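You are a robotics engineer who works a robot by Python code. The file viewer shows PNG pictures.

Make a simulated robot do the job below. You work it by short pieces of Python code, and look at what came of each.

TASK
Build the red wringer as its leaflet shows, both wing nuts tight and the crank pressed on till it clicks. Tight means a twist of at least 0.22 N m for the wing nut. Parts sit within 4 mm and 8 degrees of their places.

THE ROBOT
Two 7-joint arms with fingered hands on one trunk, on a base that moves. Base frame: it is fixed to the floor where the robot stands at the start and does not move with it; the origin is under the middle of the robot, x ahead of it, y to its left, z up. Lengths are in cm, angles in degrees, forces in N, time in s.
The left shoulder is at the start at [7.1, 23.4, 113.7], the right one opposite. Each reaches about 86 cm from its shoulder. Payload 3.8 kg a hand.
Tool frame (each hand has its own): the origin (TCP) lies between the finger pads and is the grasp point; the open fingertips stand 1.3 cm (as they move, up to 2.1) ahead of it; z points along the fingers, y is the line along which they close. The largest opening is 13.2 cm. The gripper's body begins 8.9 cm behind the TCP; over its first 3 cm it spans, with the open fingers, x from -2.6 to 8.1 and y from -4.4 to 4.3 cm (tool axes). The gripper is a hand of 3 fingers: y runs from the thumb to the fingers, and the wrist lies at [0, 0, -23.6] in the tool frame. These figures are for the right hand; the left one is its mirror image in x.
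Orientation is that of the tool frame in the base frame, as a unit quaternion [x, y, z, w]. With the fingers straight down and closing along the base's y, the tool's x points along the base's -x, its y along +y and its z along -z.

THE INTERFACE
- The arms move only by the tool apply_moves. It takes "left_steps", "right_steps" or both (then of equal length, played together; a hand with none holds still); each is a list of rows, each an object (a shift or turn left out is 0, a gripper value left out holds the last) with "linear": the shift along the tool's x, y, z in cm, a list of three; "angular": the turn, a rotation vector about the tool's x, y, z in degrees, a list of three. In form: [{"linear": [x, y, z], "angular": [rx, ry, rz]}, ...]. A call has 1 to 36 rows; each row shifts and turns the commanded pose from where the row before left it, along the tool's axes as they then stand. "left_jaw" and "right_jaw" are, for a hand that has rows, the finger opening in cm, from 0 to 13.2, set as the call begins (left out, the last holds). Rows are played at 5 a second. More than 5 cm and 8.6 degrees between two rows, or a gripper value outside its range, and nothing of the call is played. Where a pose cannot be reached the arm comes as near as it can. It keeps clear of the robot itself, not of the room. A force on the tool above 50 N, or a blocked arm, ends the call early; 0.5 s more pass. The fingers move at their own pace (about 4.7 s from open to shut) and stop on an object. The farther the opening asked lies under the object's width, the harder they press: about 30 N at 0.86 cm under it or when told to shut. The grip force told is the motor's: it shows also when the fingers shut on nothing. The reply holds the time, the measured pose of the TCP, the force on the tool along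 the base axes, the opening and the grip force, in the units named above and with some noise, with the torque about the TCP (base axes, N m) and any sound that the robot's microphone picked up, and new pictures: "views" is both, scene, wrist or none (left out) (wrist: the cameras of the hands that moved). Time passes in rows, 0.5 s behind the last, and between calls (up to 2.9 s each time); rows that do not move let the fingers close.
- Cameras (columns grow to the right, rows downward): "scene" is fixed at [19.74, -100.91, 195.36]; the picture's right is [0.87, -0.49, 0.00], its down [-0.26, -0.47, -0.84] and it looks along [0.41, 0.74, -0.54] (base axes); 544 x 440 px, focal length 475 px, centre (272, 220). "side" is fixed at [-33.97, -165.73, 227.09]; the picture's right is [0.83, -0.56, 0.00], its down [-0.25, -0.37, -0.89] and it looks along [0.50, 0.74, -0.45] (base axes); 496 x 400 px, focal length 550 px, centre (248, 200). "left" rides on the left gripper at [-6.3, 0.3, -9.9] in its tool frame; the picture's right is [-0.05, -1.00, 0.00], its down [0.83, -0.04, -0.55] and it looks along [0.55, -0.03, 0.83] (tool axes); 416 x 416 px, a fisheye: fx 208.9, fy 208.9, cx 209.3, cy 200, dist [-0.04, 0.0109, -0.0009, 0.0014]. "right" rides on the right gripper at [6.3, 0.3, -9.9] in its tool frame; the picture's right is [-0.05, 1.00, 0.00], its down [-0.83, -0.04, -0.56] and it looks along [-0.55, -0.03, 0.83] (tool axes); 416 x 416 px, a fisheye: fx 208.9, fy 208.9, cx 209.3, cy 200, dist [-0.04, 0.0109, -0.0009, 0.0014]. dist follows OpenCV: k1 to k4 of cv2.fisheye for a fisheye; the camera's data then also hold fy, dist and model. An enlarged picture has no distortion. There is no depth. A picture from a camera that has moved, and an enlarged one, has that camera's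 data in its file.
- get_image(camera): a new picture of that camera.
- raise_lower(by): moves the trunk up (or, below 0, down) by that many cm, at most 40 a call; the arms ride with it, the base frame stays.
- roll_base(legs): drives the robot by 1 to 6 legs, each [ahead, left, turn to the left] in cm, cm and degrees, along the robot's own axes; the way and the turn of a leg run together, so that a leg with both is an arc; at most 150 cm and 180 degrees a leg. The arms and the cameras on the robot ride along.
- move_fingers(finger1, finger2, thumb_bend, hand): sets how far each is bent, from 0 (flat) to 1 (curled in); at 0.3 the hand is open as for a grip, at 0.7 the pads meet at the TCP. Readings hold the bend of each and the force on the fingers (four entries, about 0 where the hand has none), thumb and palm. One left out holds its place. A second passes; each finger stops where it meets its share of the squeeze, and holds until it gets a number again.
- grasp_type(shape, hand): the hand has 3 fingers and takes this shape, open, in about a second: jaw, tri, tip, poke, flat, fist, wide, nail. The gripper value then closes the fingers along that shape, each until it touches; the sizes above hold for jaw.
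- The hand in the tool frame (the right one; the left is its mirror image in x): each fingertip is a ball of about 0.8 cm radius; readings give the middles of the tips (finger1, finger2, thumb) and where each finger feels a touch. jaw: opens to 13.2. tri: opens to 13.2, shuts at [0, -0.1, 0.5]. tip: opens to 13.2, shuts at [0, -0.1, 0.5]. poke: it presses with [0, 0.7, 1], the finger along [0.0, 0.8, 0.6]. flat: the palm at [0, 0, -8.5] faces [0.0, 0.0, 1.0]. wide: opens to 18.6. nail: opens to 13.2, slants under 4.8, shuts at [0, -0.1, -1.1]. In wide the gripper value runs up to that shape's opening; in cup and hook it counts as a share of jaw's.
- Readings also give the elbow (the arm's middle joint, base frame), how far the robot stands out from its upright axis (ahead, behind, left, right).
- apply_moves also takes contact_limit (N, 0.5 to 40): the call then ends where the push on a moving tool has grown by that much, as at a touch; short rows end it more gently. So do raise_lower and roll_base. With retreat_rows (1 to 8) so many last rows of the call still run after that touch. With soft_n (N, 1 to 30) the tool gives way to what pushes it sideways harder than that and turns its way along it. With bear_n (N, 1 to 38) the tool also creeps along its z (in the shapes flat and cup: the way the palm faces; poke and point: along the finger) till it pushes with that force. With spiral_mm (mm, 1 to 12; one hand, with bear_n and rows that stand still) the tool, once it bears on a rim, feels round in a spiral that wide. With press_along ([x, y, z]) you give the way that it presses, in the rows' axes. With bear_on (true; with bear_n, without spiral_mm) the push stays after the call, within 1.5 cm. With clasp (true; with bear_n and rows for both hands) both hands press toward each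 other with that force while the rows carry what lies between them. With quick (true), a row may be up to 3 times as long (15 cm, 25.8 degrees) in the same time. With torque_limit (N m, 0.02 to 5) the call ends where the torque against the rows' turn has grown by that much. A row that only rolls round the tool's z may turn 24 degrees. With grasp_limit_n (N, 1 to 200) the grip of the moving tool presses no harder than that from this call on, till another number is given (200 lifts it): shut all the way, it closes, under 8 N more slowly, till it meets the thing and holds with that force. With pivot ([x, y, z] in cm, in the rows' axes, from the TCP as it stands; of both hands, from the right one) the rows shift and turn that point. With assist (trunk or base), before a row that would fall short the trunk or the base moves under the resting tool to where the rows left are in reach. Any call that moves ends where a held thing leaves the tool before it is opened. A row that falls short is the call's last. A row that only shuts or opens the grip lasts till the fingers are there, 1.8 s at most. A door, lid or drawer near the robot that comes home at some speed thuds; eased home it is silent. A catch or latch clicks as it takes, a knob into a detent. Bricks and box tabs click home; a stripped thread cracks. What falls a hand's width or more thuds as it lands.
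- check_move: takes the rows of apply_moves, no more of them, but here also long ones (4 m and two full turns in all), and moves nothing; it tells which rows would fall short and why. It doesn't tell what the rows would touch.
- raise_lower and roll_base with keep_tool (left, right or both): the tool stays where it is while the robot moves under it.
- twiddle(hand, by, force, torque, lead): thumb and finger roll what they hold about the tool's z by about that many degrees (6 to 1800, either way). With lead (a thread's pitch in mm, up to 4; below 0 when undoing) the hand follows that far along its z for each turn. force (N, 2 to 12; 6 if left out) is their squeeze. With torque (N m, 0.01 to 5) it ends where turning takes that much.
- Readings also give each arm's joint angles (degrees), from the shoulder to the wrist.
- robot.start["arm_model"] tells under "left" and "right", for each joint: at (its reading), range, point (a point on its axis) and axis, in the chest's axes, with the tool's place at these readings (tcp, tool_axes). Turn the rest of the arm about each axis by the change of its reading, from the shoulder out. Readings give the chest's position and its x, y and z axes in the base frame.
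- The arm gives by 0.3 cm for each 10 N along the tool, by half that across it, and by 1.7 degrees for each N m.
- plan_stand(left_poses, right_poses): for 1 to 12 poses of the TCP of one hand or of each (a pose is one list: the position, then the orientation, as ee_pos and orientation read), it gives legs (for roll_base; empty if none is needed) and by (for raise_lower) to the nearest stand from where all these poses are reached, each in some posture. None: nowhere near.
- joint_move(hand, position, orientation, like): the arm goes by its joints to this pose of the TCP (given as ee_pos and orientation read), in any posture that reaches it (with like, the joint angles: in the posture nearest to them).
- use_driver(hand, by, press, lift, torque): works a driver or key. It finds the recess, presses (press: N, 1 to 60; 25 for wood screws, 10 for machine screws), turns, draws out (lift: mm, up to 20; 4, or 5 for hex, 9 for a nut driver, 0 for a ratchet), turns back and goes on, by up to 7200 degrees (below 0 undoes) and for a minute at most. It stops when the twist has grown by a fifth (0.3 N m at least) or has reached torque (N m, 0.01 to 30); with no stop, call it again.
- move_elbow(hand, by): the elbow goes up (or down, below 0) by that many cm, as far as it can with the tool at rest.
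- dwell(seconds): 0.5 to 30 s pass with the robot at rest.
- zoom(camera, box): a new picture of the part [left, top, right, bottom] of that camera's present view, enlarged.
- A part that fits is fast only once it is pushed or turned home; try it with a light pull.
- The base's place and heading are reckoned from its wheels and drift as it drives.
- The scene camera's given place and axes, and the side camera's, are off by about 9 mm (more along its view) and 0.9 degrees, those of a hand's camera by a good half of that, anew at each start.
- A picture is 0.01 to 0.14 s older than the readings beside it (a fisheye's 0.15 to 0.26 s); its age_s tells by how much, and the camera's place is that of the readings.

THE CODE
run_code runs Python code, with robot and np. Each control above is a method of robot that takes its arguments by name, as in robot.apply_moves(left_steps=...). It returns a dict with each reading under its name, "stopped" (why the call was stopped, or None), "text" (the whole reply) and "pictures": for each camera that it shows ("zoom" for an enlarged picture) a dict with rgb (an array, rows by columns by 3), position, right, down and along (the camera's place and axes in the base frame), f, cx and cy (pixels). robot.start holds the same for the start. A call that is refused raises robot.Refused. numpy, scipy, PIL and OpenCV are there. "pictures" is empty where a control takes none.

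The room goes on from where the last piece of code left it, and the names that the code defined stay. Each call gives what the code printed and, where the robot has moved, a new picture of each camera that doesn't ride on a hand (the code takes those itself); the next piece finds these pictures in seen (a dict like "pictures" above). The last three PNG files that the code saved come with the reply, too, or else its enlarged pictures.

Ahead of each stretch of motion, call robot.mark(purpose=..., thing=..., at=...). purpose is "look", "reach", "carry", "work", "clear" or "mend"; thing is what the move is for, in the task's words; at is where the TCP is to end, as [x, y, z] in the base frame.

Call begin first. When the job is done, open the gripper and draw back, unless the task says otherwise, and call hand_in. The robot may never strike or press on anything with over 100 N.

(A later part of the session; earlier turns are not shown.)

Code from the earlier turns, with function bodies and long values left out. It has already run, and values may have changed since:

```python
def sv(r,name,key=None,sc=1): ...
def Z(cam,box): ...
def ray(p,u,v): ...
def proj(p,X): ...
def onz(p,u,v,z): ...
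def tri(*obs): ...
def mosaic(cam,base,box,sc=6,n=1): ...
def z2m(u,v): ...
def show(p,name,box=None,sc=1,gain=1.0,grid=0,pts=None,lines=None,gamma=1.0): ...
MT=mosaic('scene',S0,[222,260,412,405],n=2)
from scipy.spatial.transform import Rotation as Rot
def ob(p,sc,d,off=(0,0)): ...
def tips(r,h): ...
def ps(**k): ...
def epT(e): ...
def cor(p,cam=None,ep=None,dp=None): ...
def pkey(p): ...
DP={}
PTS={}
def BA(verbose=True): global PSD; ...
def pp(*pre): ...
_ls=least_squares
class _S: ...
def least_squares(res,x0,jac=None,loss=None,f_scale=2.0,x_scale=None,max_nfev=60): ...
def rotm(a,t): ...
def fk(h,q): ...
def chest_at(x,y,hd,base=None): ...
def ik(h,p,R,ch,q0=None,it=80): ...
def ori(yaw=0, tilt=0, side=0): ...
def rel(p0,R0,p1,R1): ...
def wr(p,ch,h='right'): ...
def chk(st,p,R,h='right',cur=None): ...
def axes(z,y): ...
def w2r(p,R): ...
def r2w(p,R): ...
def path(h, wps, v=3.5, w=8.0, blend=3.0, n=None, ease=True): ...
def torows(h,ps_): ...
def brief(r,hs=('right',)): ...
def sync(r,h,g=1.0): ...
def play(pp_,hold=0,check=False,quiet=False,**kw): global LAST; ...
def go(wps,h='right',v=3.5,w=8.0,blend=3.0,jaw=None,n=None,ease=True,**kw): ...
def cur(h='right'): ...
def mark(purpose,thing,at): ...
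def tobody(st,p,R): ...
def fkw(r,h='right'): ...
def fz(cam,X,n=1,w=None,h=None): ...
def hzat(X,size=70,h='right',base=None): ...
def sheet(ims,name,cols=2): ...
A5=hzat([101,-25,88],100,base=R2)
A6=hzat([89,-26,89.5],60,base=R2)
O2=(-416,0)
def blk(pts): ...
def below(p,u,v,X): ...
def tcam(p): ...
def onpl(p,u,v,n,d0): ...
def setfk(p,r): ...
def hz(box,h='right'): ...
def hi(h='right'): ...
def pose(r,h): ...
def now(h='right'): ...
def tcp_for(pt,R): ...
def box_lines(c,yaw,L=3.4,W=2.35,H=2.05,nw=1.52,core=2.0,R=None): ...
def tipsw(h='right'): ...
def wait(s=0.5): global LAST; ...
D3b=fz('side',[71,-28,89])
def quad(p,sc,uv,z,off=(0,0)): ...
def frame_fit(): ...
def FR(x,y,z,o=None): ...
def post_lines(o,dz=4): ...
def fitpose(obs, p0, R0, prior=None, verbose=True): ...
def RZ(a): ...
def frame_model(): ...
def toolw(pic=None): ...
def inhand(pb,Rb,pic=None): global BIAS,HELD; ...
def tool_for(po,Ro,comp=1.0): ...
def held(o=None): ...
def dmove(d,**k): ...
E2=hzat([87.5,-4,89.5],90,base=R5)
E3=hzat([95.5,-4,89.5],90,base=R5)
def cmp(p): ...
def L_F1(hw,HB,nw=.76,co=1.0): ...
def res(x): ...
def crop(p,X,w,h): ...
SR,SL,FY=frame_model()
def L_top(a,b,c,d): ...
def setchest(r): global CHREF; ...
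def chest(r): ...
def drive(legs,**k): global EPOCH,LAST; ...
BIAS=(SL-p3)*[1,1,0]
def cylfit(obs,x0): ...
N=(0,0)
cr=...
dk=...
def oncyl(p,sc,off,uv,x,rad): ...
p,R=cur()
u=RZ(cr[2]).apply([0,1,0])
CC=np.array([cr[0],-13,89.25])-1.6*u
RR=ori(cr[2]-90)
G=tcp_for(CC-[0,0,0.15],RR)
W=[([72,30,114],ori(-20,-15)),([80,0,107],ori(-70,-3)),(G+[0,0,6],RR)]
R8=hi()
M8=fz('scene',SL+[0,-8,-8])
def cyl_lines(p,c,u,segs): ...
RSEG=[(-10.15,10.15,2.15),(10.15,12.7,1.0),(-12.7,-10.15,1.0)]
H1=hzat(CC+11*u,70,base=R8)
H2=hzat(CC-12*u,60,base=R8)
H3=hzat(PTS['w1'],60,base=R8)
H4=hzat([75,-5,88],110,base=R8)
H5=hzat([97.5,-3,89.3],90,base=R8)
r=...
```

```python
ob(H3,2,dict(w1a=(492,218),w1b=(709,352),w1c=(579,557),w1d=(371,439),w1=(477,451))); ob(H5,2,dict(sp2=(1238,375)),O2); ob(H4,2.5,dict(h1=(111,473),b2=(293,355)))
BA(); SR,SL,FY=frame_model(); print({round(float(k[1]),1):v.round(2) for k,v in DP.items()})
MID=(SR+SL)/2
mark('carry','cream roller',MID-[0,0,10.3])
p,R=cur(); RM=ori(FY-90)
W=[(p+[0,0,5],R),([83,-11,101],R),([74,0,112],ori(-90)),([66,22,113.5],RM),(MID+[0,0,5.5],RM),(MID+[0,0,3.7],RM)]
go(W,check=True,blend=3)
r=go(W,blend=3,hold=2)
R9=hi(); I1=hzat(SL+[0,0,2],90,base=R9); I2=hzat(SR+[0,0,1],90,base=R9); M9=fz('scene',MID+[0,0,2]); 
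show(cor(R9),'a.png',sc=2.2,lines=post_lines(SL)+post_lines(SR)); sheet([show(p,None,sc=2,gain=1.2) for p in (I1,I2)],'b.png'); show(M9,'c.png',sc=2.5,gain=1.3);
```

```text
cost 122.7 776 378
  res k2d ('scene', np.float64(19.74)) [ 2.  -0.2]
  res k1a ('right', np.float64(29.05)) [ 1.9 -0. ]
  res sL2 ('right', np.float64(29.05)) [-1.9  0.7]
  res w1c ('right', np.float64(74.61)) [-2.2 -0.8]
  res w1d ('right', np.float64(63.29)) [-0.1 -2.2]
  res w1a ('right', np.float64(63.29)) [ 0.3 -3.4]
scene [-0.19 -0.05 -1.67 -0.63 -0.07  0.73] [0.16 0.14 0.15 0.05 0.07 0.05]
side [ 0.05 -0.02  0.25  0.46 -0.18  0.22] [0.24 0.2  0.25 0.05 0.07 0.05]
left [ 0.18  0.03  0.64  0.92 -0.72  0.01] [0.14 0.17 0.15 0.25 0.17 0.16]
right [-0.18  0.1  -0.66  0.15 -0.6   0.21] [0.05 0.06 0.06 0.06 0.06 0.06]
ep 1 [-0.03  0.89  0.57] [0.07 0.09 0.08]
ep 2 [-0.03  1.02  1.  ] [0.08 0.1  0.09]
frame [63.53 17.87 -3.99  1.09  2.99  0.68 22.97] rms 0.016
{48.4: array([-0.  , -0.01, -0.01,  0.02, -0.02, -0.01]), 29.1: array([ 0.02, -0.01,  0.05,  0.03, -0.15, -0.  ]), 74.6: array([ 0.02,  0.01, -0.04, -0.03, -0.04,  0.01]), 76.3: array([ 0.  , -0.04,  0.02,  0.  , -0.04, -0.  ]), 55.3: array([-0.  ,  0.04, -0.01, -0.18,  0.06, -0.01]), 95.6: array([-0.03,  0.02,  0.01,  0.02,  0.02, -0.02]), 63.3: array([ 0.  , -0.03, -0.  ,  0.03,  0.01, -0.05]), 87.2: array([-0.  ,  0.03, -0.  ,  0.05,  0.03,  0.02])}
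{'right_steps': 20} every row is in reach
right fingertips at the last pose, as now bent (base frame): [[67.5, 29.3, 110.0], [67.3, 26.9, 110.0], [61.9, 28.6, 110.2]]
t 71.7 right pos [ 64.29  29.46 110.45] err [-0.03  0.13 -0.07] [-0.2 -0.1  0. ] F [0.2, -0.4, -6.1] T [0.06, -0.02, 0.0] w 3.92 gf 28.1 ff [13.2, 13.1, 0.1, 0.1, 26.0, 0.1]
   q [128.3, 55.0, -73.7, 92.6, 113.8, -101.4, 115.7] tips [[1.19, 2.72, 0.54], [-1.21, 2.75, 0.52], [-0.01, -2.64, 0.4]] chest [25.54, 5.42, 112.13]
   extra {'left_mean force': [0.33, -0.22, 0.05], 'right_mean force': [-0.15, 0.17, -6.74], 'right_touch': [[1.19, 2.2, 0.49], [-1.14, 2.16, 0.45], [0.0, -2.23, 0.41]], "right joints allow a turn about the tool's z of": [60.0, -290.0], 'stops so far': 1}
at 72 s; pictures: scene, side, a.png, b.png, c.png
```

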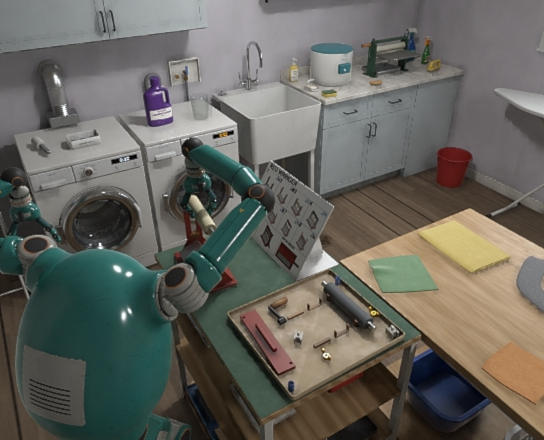

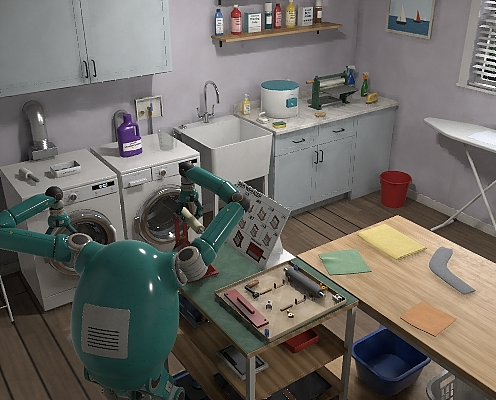

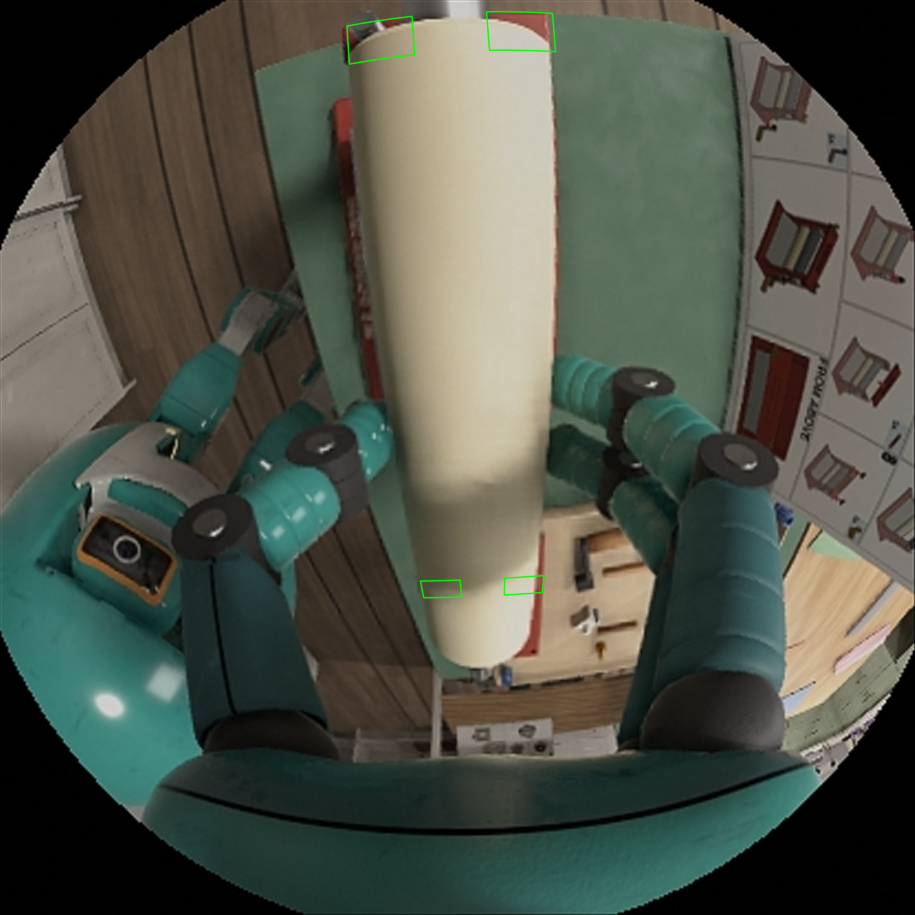

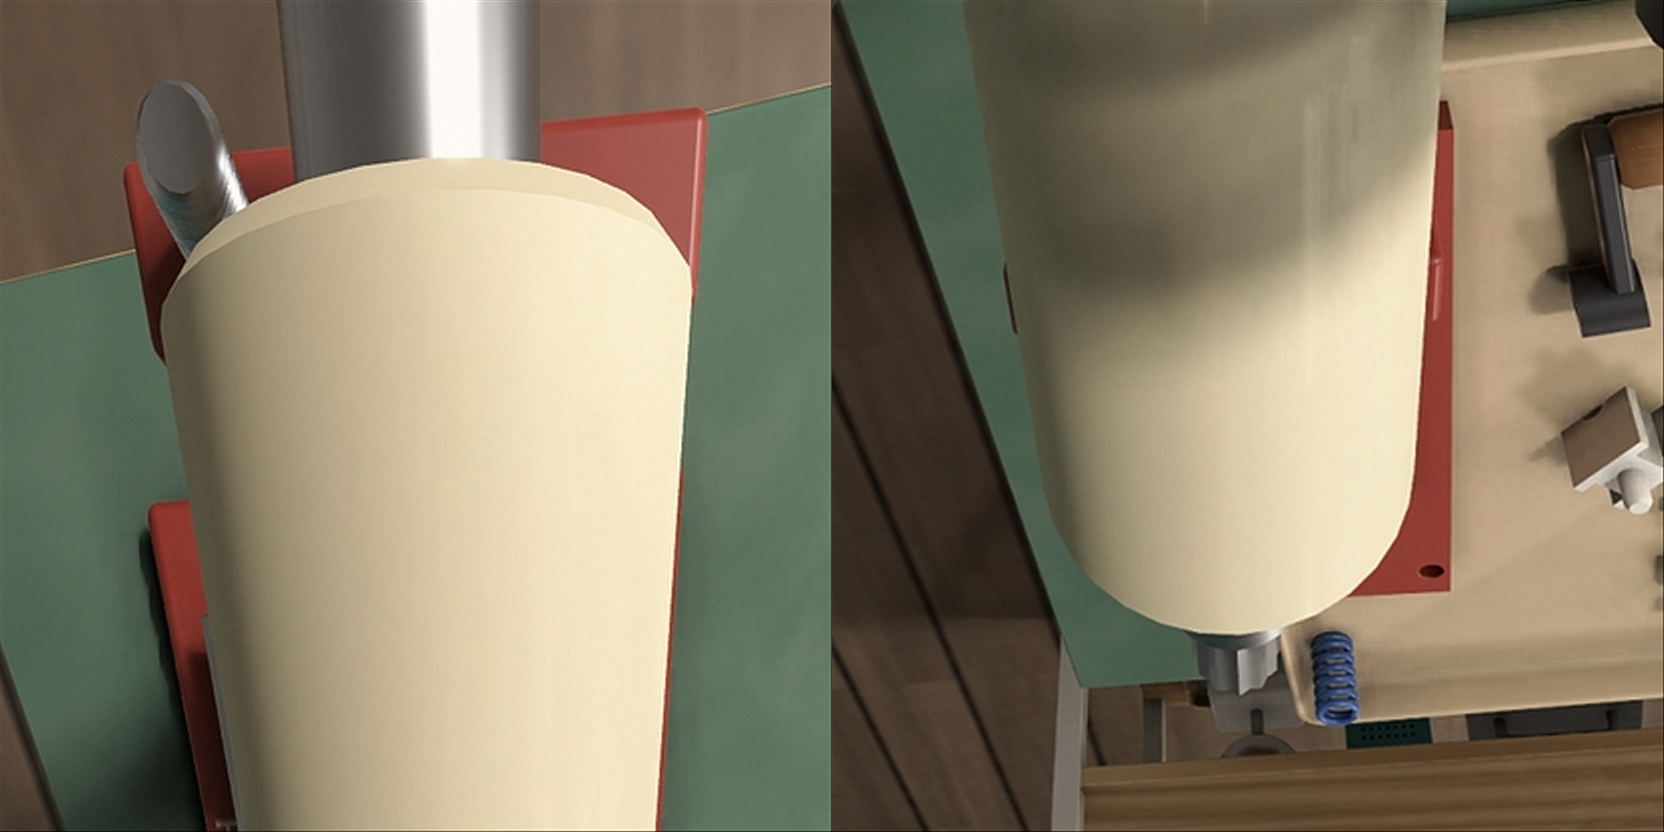

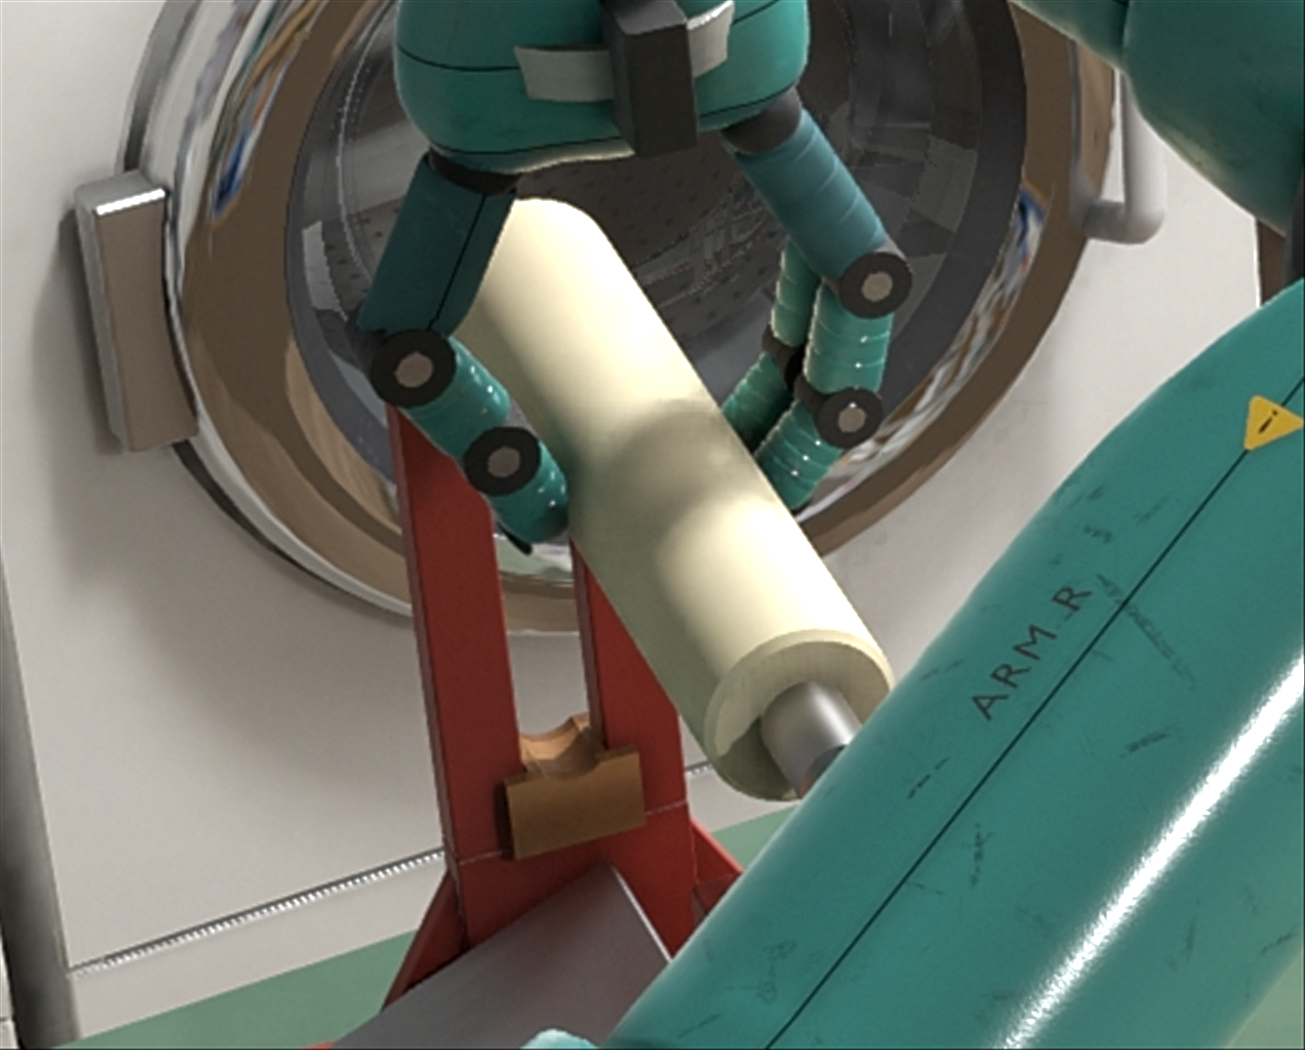

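```python
ob(I1,2,dict(st1=(177,138),pL2d=(709,106),pL1c=(122,162))); ob(I2,2,dict(h2=(1431,571),b3=(1450,591),sp1=(1338,713),w1=(1638,505)),O2); ob(R9,2.2,dict(tc1=(256,73)))
BA(); SR,SL,FY=frame_model(); MID=(SR+SL)/2; print(DP[pkey(I1)].round(2))
TH=np.linspace(0,2*np.pi,181)
def circ_res(C,c,R,rad,uv,ax=1):
    e=[i for i in range(3) if i!=ax]; M=R.as_matrix()
    P=proj(C,c+rad*(np.outer(np.cos(TH),M[:,e[0]])+np.outer(np.sin(TH),M[:,e[1]]))); out=[]
    for q in uv:
        a=P[:-1]; d=P[1:]-a; t=np.clip(((q-a)*d).sum(1)/(d*d).sum(1),0,1); v=q-(a+t[:,None]*d); k=np.argmin((v*v).sum(1))
        out.append(np.linalg.norm(v[k])*np.sign(d[k,0]*v[k,1]-d[k,1]*v[k,0]))
    return np.array(out)/np.hypot(0.7,C['f']*0.015/np.linalg.norm(c-C['position']))
def sil_res(C,c,u,rad,uv):
    out=[]
    for q in uv:
        o,d=ray(C,*q); n=np.cross(d,u); out.append(abs((c-o)@n)/np.linalg.norm(n)-rad)
    return np.array(out)/np.hypot(0.015,0.7*np.linalg.norm(c-C['position'])/C['f'])
def roller_res(obs,c,R,D):
    Rb,Lb,ch,ra,La,Ls=D; u=R.apply([0,1,0]); o=[]
    K=dict(end=(Lb,Rb-ch),ch=(Lb-ch,Rb),base=(Lb,ra),tip=(La,ra),sh=(Ls,ra))
    for C,sc,off,d in obs:
        for k,L in d.items():
            uv=np.array(L)/sc+off
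            if k=='sil': o.append(sil_res(C,c,u,Rb,uv))
            elif k=='asil': o.append(sil_res(C,c,u,ra,uv))
            else: s_,rad=K[k[1:]]; o.append(circ_res(C,c+(1 if k[0]=='+' else -1)*s_*u,R,rad,uv))
    return np.concatenate(o)
oT=[(cor(H1),2,N,{'asil':[(313,190),(335,494),(497,180),(501,482)],'+tip':[(360,148),(420,139),(470,148)],'+end':[(275,520),(370,490),(460,484),(560,497)],'+ch':[(350,517),(450,505),(550,512)],'sil':[(240,570),(271,830),(607,545),(602,800)]}),
(cor(H2),2,O2,{'sil':[(941,10),(970,280),(1470,10),(1466,262)],'-ch':[(1030,378),(1170,432),(1270,428),(1400,379)],'asil':[(1123,450),(1330,450)],'-sh':[(1165,527),(1230,541),(1295,520)]}),
(cor(A6),2,O2,{'sil':[(1143,0),(1214,445),(877,580)],'-end':[(897,590),(1060,541),(1190,478)],'asil':[(975,580),(1002,714),(1117,520),(1144,668)],'-sh':[(1078,700)]}),
(cor(E2),2,N,{'+base':[(450,418)],'+end':[(300,488),(450,465),(590,330)]})]
oN=[(cor(I1),2,N,{'asil':[(277,5),(295,178),(540,5),(540,158)],'+end':[(247,207),(375,163),(460,157),(560,165),(640,200)],'+ch':[(300,213),(480,190),(620,213)],'sil':[(162,330),(243,830),(692,285),(657,830)]}),
(cor(I2),2,O2,{'sil':[(963,0),(1052,520),(1446,0),(1410,505)],'-ch':[(1095,587),(1200,632),(1275,630),(1350,597)]}),
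(cor(M9),2.5,N,{'sil':[(600,228),(888,672),(575,530),(712,755)],'-end':[(715,730),(745,672),(820,643),(875,665)]})]
def RX(a): return Rot.from_euler('x',a,degrees=True)
def res(x): return np.concatenate([roller_res(oT,x[:3],RZ(x[3]),x[9:]),roller_res(oN,FR(*x[4:7],MID),RZ(FY+x[7])*RX(x[8]),x[9:])])
s=_ls(res,[*CC,2.7,0,0,3.3,0,0,2.2,10.1,.2,.9,12.6,12.7],loss='soft_l1'); print(s.x.round(2),np.sqrt(np.mean(s.fun**2)).round(2)); print(np.sqrt(np.diag(np.linalg.inv(s.jac.T@s.jac))).round(2)); print(s.fun.round(1))
RD=s.x[9:]; xr=s.x[4:9]
```

```text
cost 129.3 798 384
  res k2d ('scene', np.float64(19.74)) [ 2.  -0.2]
  res k1a ('right', np.float64(29.05)) [ 1.9 -0. ]
  res sL2 ('right', np.float64(29.05)) [-1.9  0.7]
  res w1c ('right', np.float64(74.61)) [-2.2 -0.8]
  res st1 ('right', np.float64(55.28)) [1.6 1.3]
  res w1d ('right', np.float64(63.29)) [-0.1 -2.1]
  res w1a ('right', np.float64(63.29)) [ 0.3 -3.4]
scene [-0.21 -0.05 -1.72 -0.63 -0.06  0.71] [0.16 0.14 0.14 0.05 0.07 0.05]
side [ 0.04 -0.    0.14  0.46 -0.18  0.21] [0.24 0.2  0.22 0.05 0.07 0.05]
left [ 0.15  0.03  0.66  0.94 -0.71  0.  ] [0.13 0.17 0.15 0.25 0.17 0.16]
right [-0.17  0.05 -0.67  0.09 -0.56  0.2 ] [0.04 0.05 0.06 0.05 0.05 0.06]
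ep 1 [-0.02  0.9   0.56] [0.07 0.08 0.08]
ep 2 [0.01 1.03 0.99] [0.07 0.1  0.08]
frame [63.53 17.9  -3.98  1.09  3.    0.69 22.98] rms 0.017
[ 0.04  0.    0.04 -0.11 -0.06  0.02]
[ 87.45 -14.62  89.12   2.57   0.03  -0.2    3.35  -0.29   0.95   2.18  10.2    0.21   0.97  12.8   12.76] 1.07
[0.01 0.01 0.02 0.04 0.01 0.02 0.03 0.05 0.18 0.01 0.01 0.01 0.01 0.02 0.03]
[-0.3  0.8  0.1 -0.4 -0.  -0.6  0.8  0.5  0.5 -0.4 -0.5 -0.4  0.4 -0.1  0.3  0.6  0.2  0.6 -1.1  0.7  0.1  0.9 -0.2  0.4  1.  -1.8  0.2  0.5 -0.8 -0.2 -0.2
  0.8 -0.   0.9 -1.3  0.6 -0.1 -1.   0.5 -0.4 -1.   1.4  3.8  1.8 -3.3  1.1  0.1 -0.  -0.6 -0.5 -1.5  0.1 -0.5  0.7  0.   0.6  0.3 -0.2 -0.6  0.6 -0.6  0.5
 -0.2 -0.9 -0.  -0.4 -1.7  1.   0.2 -1.4  0.4 -2.3 -3.5 -2.9  0.6  0.5 -1.  -0.7]
at 72 s; pictures: none, as the robot has not moved
```

```python
inhand(FR(*xr[:3],MID),RZ(FY+xr[3])*RX(xr[4]*0.75),I1)
r=go([tool_for(MID+[0,0,2.8],RZ(FY)),tool_for(MID+[0,0,1.0],RZ(FY))],v=0.7,blend=0.3,quiet=True); held(MID)
r=go([tool_for(MID+[0,0,0.7],RZ(FY),comp=0.7),tool_for(MID+[0,0,-1.5],RZ(FY),comp=0.7)],v=0.35,blend=0,contact_limit=4,hold=1); held(MID)
I1=hzat(SL+[0,0,-0.5],90); po,Ro=held()
RSEG=[(-10.0,10.0,2.18),(10.2,12.8,.97),(-12.8,-10.2,.97)]
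show(cor(I1),'a.png',sc=2.2,gain=1.2,lines=[(a-BIAS,b-BIAS) for a,b in post_lines(SL)]+cyl_lines(cor(I1),po-BIAS,Ro.apply([0,1,0]),RSEG));
```

```text
held [-0.29 -0.02  0.35] bias [ 0.05 -0.02  0.05]
held rel [-0.   -0.07  0.92] [-0.1  0.1 -0.3]
t 75.3 right pos [ 64.34  29.65 105.57] err [ 0.    0.02 -0.13] [-0.4  0.  -0. ] F [-0.7, -0.4, -6.6] T [0.04, -0.01, -0.02] w 3.92 gf 28.0 ff [13.1, 12.7, 0.1, 0.0, 25.7, 0.0]
   q [123.7, 54.6, -75.1, 96.3, 110.5, -97.5, 116.7] tips [[1.19, 2.72, 0.54], [-1.21, 2.75, 0.52], [0.03, -2.83, 0.4]] chest [25.54, 5.43, 112.13]
   extra {'right_touch': [[1.14, 2.25, 0.45], [-1.09, 2.24, 0.47], [-0.05, -2.12, 0.33]], "right joints allow a turn about the tool's z of": [60.0, -290.0], 'stops so far': 1}
held rel [ 0.03 -0.02 -1.52] [-0.2  0.   0.2]
at 75 s; pictures: scene, side, a.png
```

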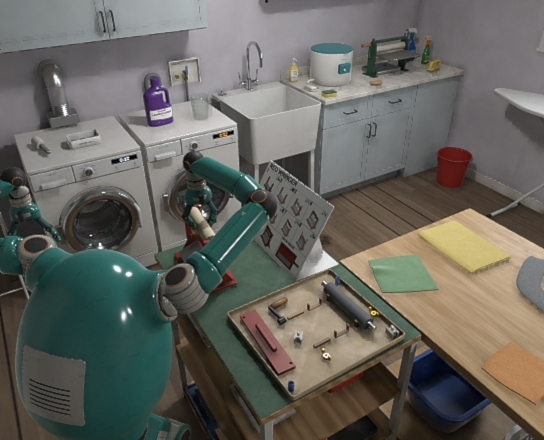

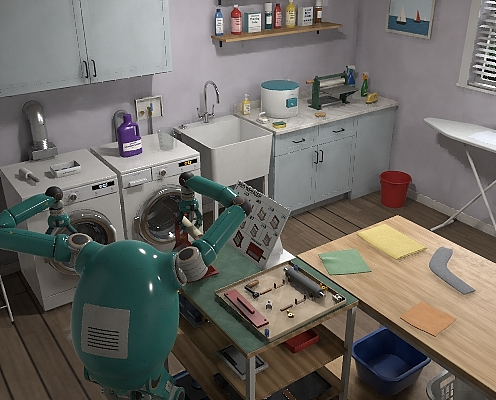

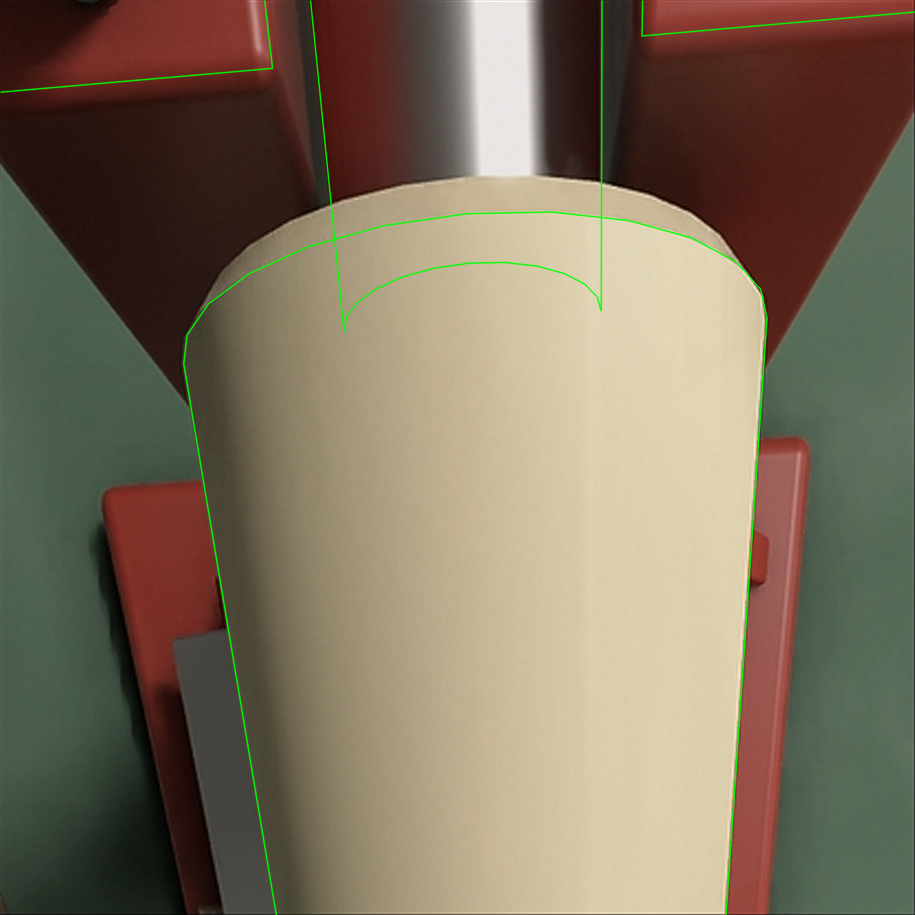

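```python
r=go([tool_for(MID+[0,0,-8.4],RZ(FY),comp=0.6)],v=1.0,contact_limit=6,quiet=True); held(MID)
if not r['stopped']:
    r=go([tool_for(MID+[0,0,-10.9],RZ(FY),comp=0.8)],v=0.3,contact_limit=4,ease=False); held(MID)
I1=hzat(SL+[0,-1,-9],90); po,Ro=held()
show(cor(I1),'a.png',sc=2.2,gain=1.2);
```

```text
held rel [-0.09 -0.09 -8.37] [-0.1 -0.   0.2]
t 80.9 right pos [64.35 29.72 96.93] err [-0.04 -0.01  0.71] [-0.4  0.   0.3] F [-0.6, -0.2, -5.5] T [-0.02, 0.0, -0.01] w 3.93 gf 28.3 ff [13.4, 12.6, 0.0, 0.0, 26.0, 0.0]
   q [115.8, 54.0, -78.5, 101.8, 103.1, -89.3, 119.1] tips [[1.19, 2.72, 0.54], [-1.21, 2.75, 0.52], [-0.06, -2.77, 0.38]] chest [25.53, 5.42, 112.13]
STOPPED: stopped in row 9 (right hand): the force on the tool changed by as much as was asked; the commanded pose now lies on the row's line, as far along as the tool got
   extra {'right_touch': [[1.31, 2.23, 0.5], [-1.17, 2.15, 0.53], [-0.04, -2.24, 0.35]], "right joints allow a turn about the tool's z of": [50.0, -290.0], 'stops so far': 1, 'stopped in row 9 (right hand)': "the force on the tool changed by as much as was asked; the commanded pose now lies on the row's line, as far along as the tool got"}
held rel [  0.03   0.05 -10.16] [-0.1  0.   0.2]
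at 81 s; pictures: scene, side, a.png
```

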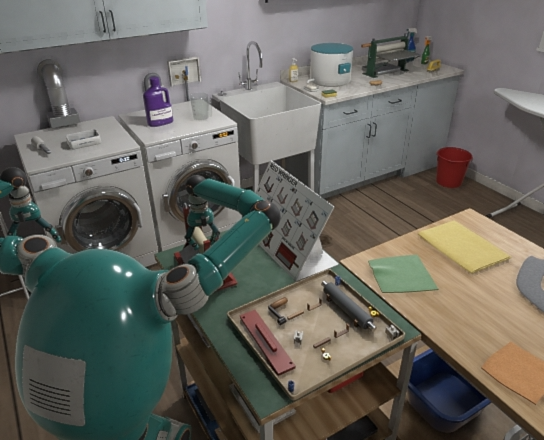

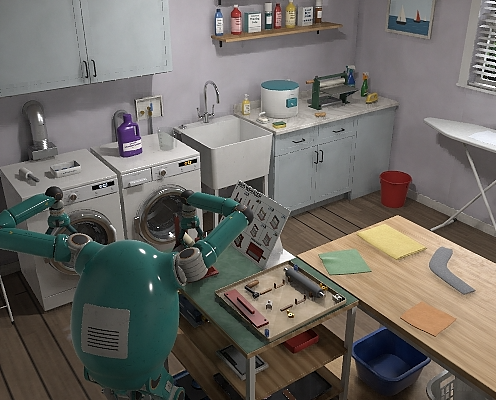

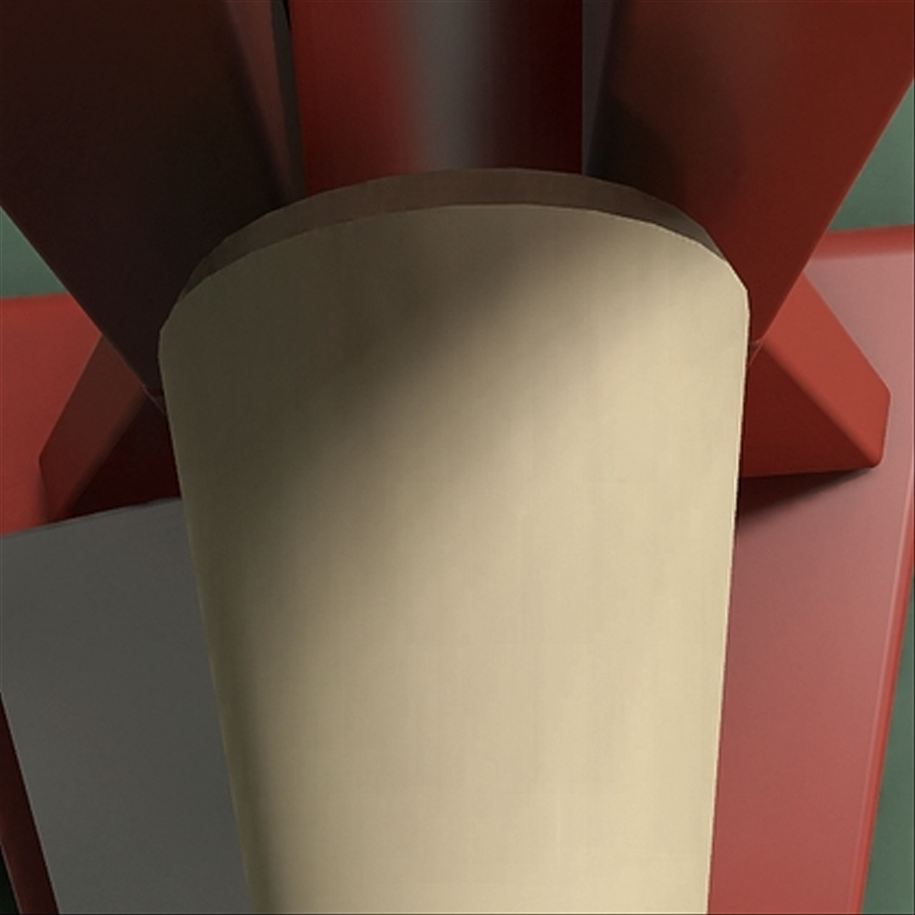

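```python
r=dmove([0,0,-0.2],hold=2); held(MID)
mark('clear','cream roller',MID+[0,0,6])
r=go([],jaw=5.5,hold=1,quiet=True)
p,R=cur()
ud=RZ(2.55).apply([0,1,0]); DC=np.array([dk[0]+0.05,-13,89.15])-1.3*ud
RR=ori(2.55-90); G=tcp_for(DC-[0,0,0.1],RR)
r=go([(p+[0,0,7],R)],quiet=True)
R10=hi(); I3=hzat(SR+[0,0,-10],70,base=R10); I4=hzat(SL+[0,0,-10],70,base=R10)
mark('reach','dark roller',G)
W=[(p+[1,-1,14.5],R),([70,18,113],R),([86,-4,104],RR),(G+[0,0,6],RR)]
go(W,check=True,blend=4,v=4)
r=go(W,blend=4,v=4,hold=1)
R11=hi(); M10=fz('scene',MID+[0,0,-8])
CR=MID+[0,0,-10.4]; uf=RZ(FY).apply([0,1,0])
show(cor(R11),'a.png',sc=2.2,lines=cyl_lines(cor(R11),DC,ud,RSEG)); show(cor(M10),'b.png',sc=2,lines=post_lines(SL)+post_lines(SR)+cyl_lines(cor(M10),CR,uf,RSEG),gain=1.3)
sheet([show(cor(p),None,sc=2,gain=1.3,lines=cyl_lines(cor(p),CR,uf,RSEG)) for p in (I3,I4)],'c.png')
```

```text
t 81.5 right pos [64.34 29.67 96.87] err [-0.01 -0.05  0.14] [ 0.1 -0.  -0. ] F [1.0, 0.5, -1.2] T [0.01, -0.02, -0.03] w 3.93 gf 27.7 ff [13.6, 12.9, 0.0, 0.1, 26.1, 0.0]
   q [115.7, 54.1, -78.5, 102.0, 103.0, -89.2, 119.2] tips [[1.19, 2.72, 0.54], [-1.21, 2.75, 0.52], [0.05, -2.67, 0.37]] chest [25.52, 5.43, 112.14]
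   extra {'left_mean force': [0.01, -0.16, -0.01], 'right_mean force': [0.85, 0.4, -1.43], 'right_touch': [[1.27, 2.18, 0.49], [-1.06, 2.21, 0.53], [-0.01, -2.21, 0.43]], "right joints allow a turn about the tool's z of": [50.0, -290.0], 'stops so far': 1}
held rel [  0.02  -0.   -10.22] [-0.   0.   0.1]
{'right_steps': 18} every row is in reach
right fingertips at the last pose, as now bent (base frame): [[98.1, -14.8, 94.9], [98.2, -17.2, 94.9], [90.9, -16.2, 95.0]]
t 88.3 right pos [ 95.04 -14.56  95.36] err [-0.31 -0.25 -0.12] [-0.   0.1 -0.2] F [-0.2, 0.1, 0.6] T [0.04, 0.0, 0.01] w 5.47 gf 0.1 ff [0.0, 0.1, 0.1, 0.0, 0.0, 0.0]
   q [89.2, 111.2, -79.6, 81.1, 109.2, -82.6, 30.8] tips [[1.12, 3.49, 0.56], [-1.22, 3.52, 0.46], [-0.04, -3.66, 0.39]] chest [25.5, 5.41, 112.14]
   extra {"right joints allow a turn about the tool's z of": [140.0, -200.0], 'stops so far': 1}
at 88 s; pictures: scene, side, a.png, b.png, c.png
```

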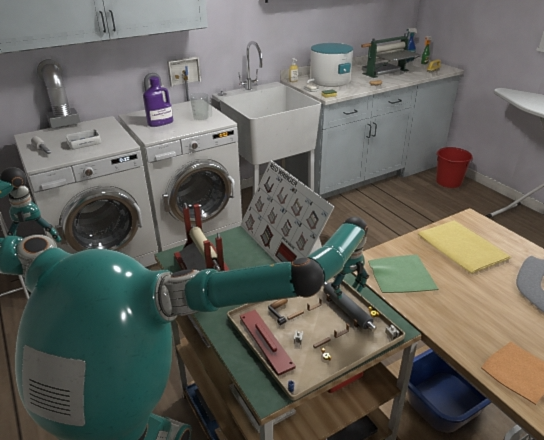

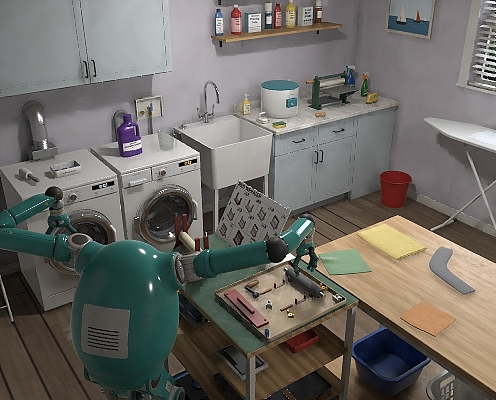

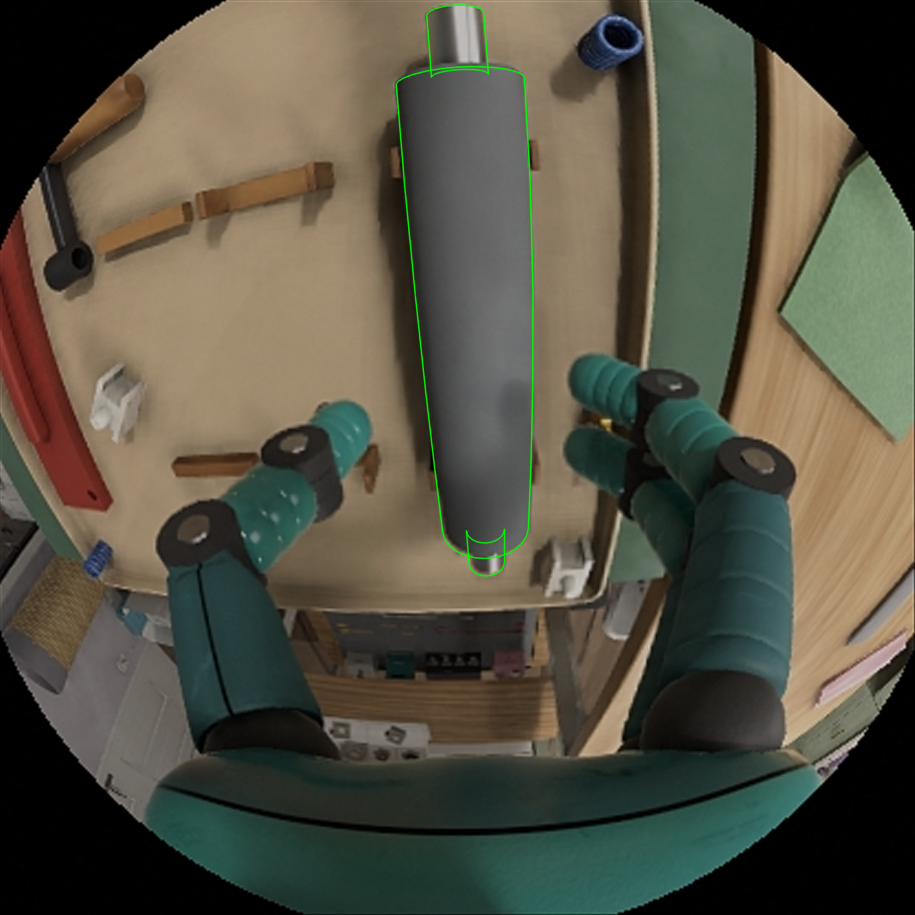

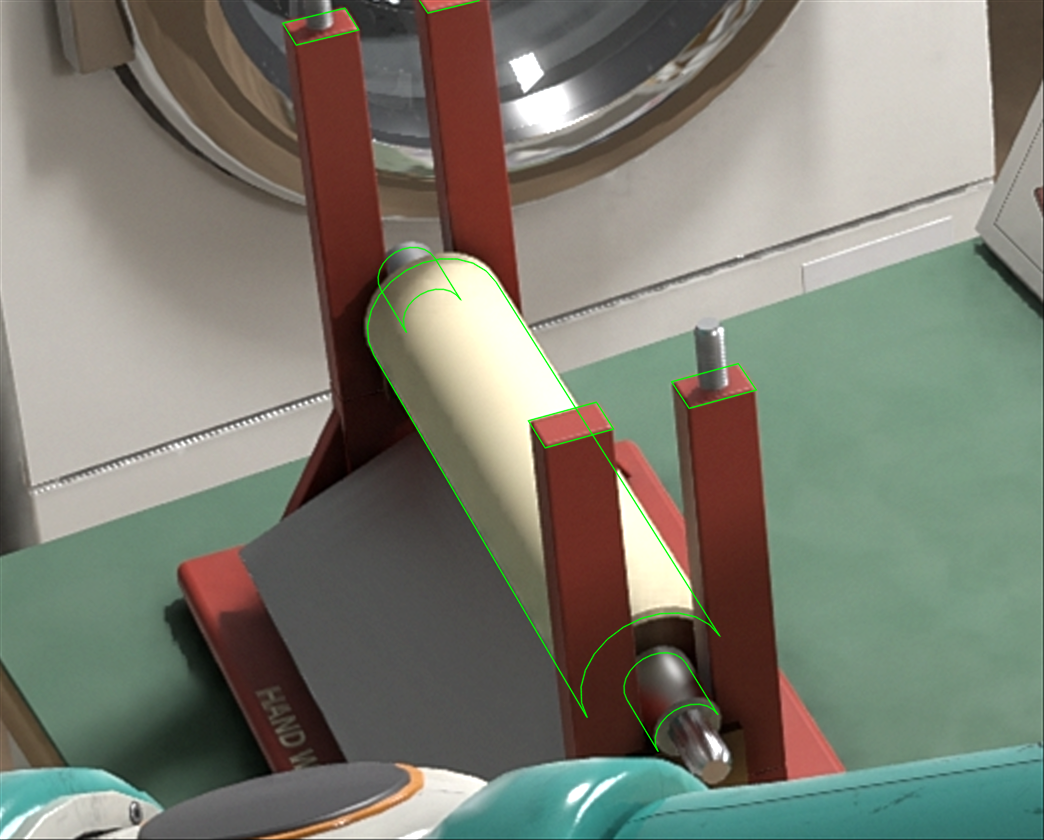

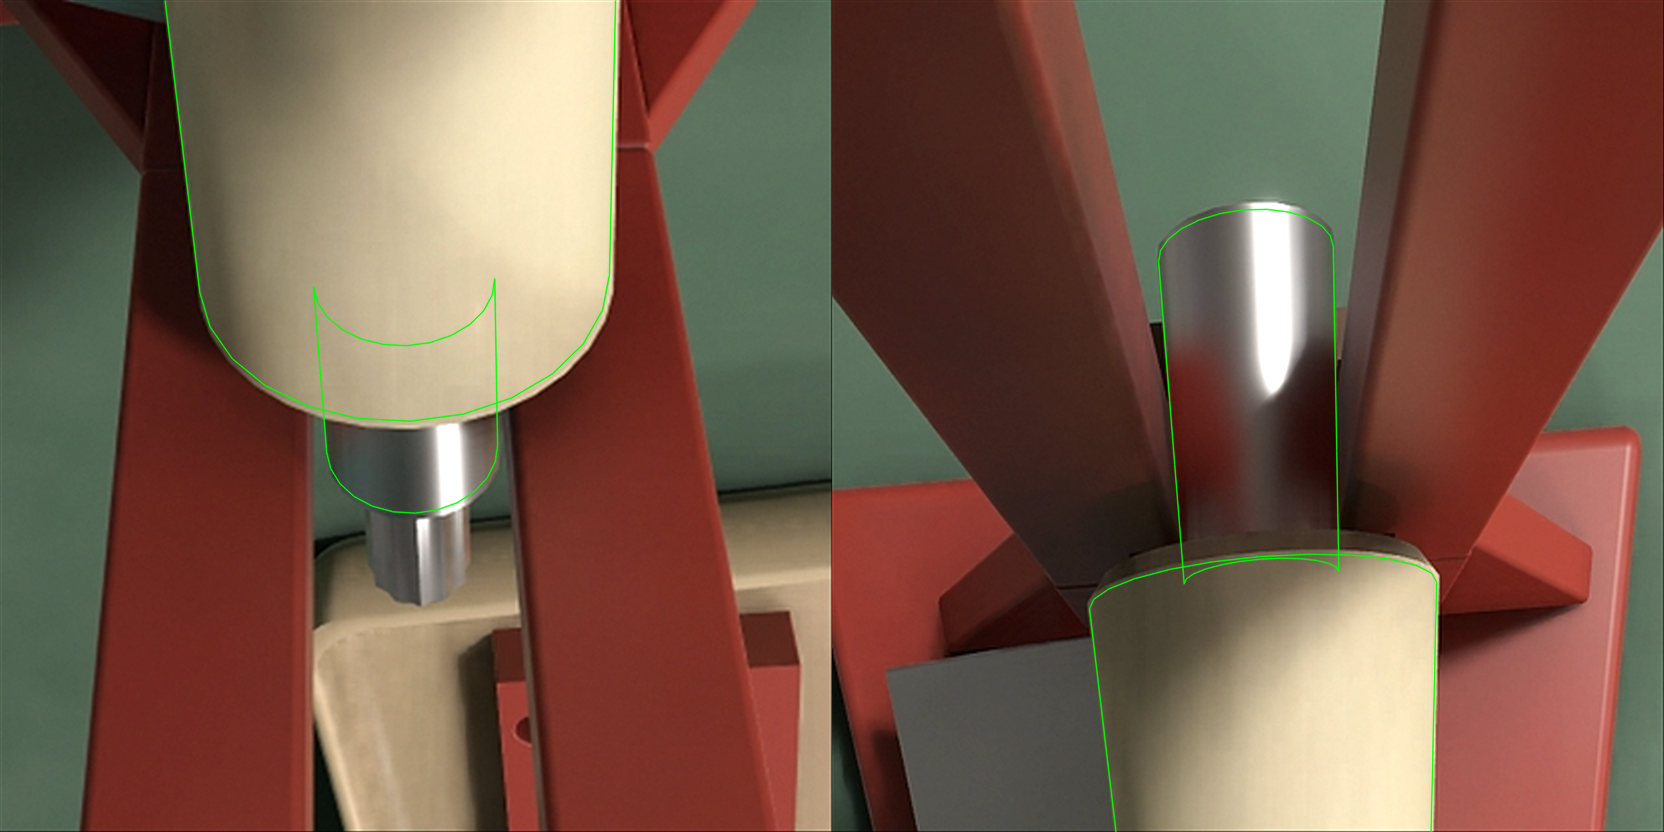

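```python
J1=hzat(PTS['w2'],60,base=R11); J2=hzat(PTS['sp2'],60,base=R11); J3=hzat(PTS['w1'],60,base=R11)
r=go([(cmp(G+[0,0,4]),RR),(cmp(G),RR)],v=1.2,blend=1,contact_limit=5,quiet=True)
assert not r['stopped']
r=go([],jaw=3.0,hold=2,grasp_limit_n=28)
assert r['right_grip_width']>3.6
mark('carry','dark roller',MID-[0,0,5.5])
p,R=cur(); PT,RM=tool_for(MID+[0,0,3.3],RZ(FY),comp=0); RM=ori(FY-90+0.2); PT=MID+[0,0,3.7]
W=[(p+[0,0,5],R),([88,-12,101],R),([74,0,112],ori(-90)),([66,22,113.5],RM),(PT+[0,0,1.8],RM),(PT,RM)]
go(W,check=True,blend=3)
r=go(W,blend=3,hold=2)
R9=hi(); I1=hzat(SL+[0,0,2],90,base=R9); I2=hzat(SR+[0,0,1],90,base=R9); M9=fz('scene',MID+[0,0,2]); 
sheet([show(p,None,sc=2,gain=1.2) for p in (J1,J2,J3)]+[show(R9,None,sc=2)],'a.png'); sheet([show(p,None,sc=2,gain=1.2) for p in (I1,I2)],'b.png'); show(M9,'c.png',sc=2.5,gain=1.5);
```

```text
t 92.1 right pos [ 95.34 -14.25  89.36] err [-0.32 -0.21 -0.24] [-0.   0.1 -0.1] F [1.0, -0.2, -0.4] T [-0.03, -0.04, 0.01] w 4.01 gf 28.4 ff [12.8, 12.6, 0.1, 0.1, 24.1, 0.1]
   q [83.5, 108.4, -83.0, 81.5, 110.4, -73.0, 30.7] tips [[1.23, 2.83, 0.48], [-1.23, 2.8, 0.53], [-0.05, -2.71, 0.26]] chest [25.53, 5.41, 112.14]
   extra {'left_mean force': [0.32, 0.03, -0.09], 'right_mean force': [0.52, 0.08, 0.04], 'right_touch': [[1.21, 2.31, 0.58], [-1.15, 2.28, 0.55], [0.0, -2.1, 0.26]], "right joints allow a turn about the tool's z of": [140.0, -200.0], 'stops so far': 1}
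{'right_steps': 22} every row is in reach
right fingertips at the last pose, as now bent (base frame): [[67.6, 29.2, 110.0], [67.3, 26.8, 110.0], [62.0, 28.5, 110.2]]
t 97.0 right pos [ 64.28  29.24 110.37] err [-0.04 -0.12 -0.13] [ 0.1  0.2 -0. ] F [0.7, 0.0, -6.4] T [-0.02, 0.02, -0.03] w 3.96 gf 27.7 ff [12.6, 12.6, 0.0, 0.0, 25.2, 0.0]
   q [126.8, 55.3, -71.7, 93.3, 113.2, -102.0, 116.1] tips [[1.26, 2.7, 0.46], [-1.23, 2.8, 0.53], [-0.05, -2.71, 0.26]] chest [25.52, 5.42, 112.16]
   extra {'left_mean force': [-0.05, 0.25, 0.17], 'right_mean force': [0.18, 0.16, -6.22], 'right_touch': [[1.22, 2.11, 0.53], [-1.25, 2.21, 0.48], [-0.06, -2.03, 0.22]], "right joints allow a turn about the tool's z of": [60.0, -290.0], 'stops so far': 1}
at 97 s; pictures: scene, side, a.png, b.png, c.png
```

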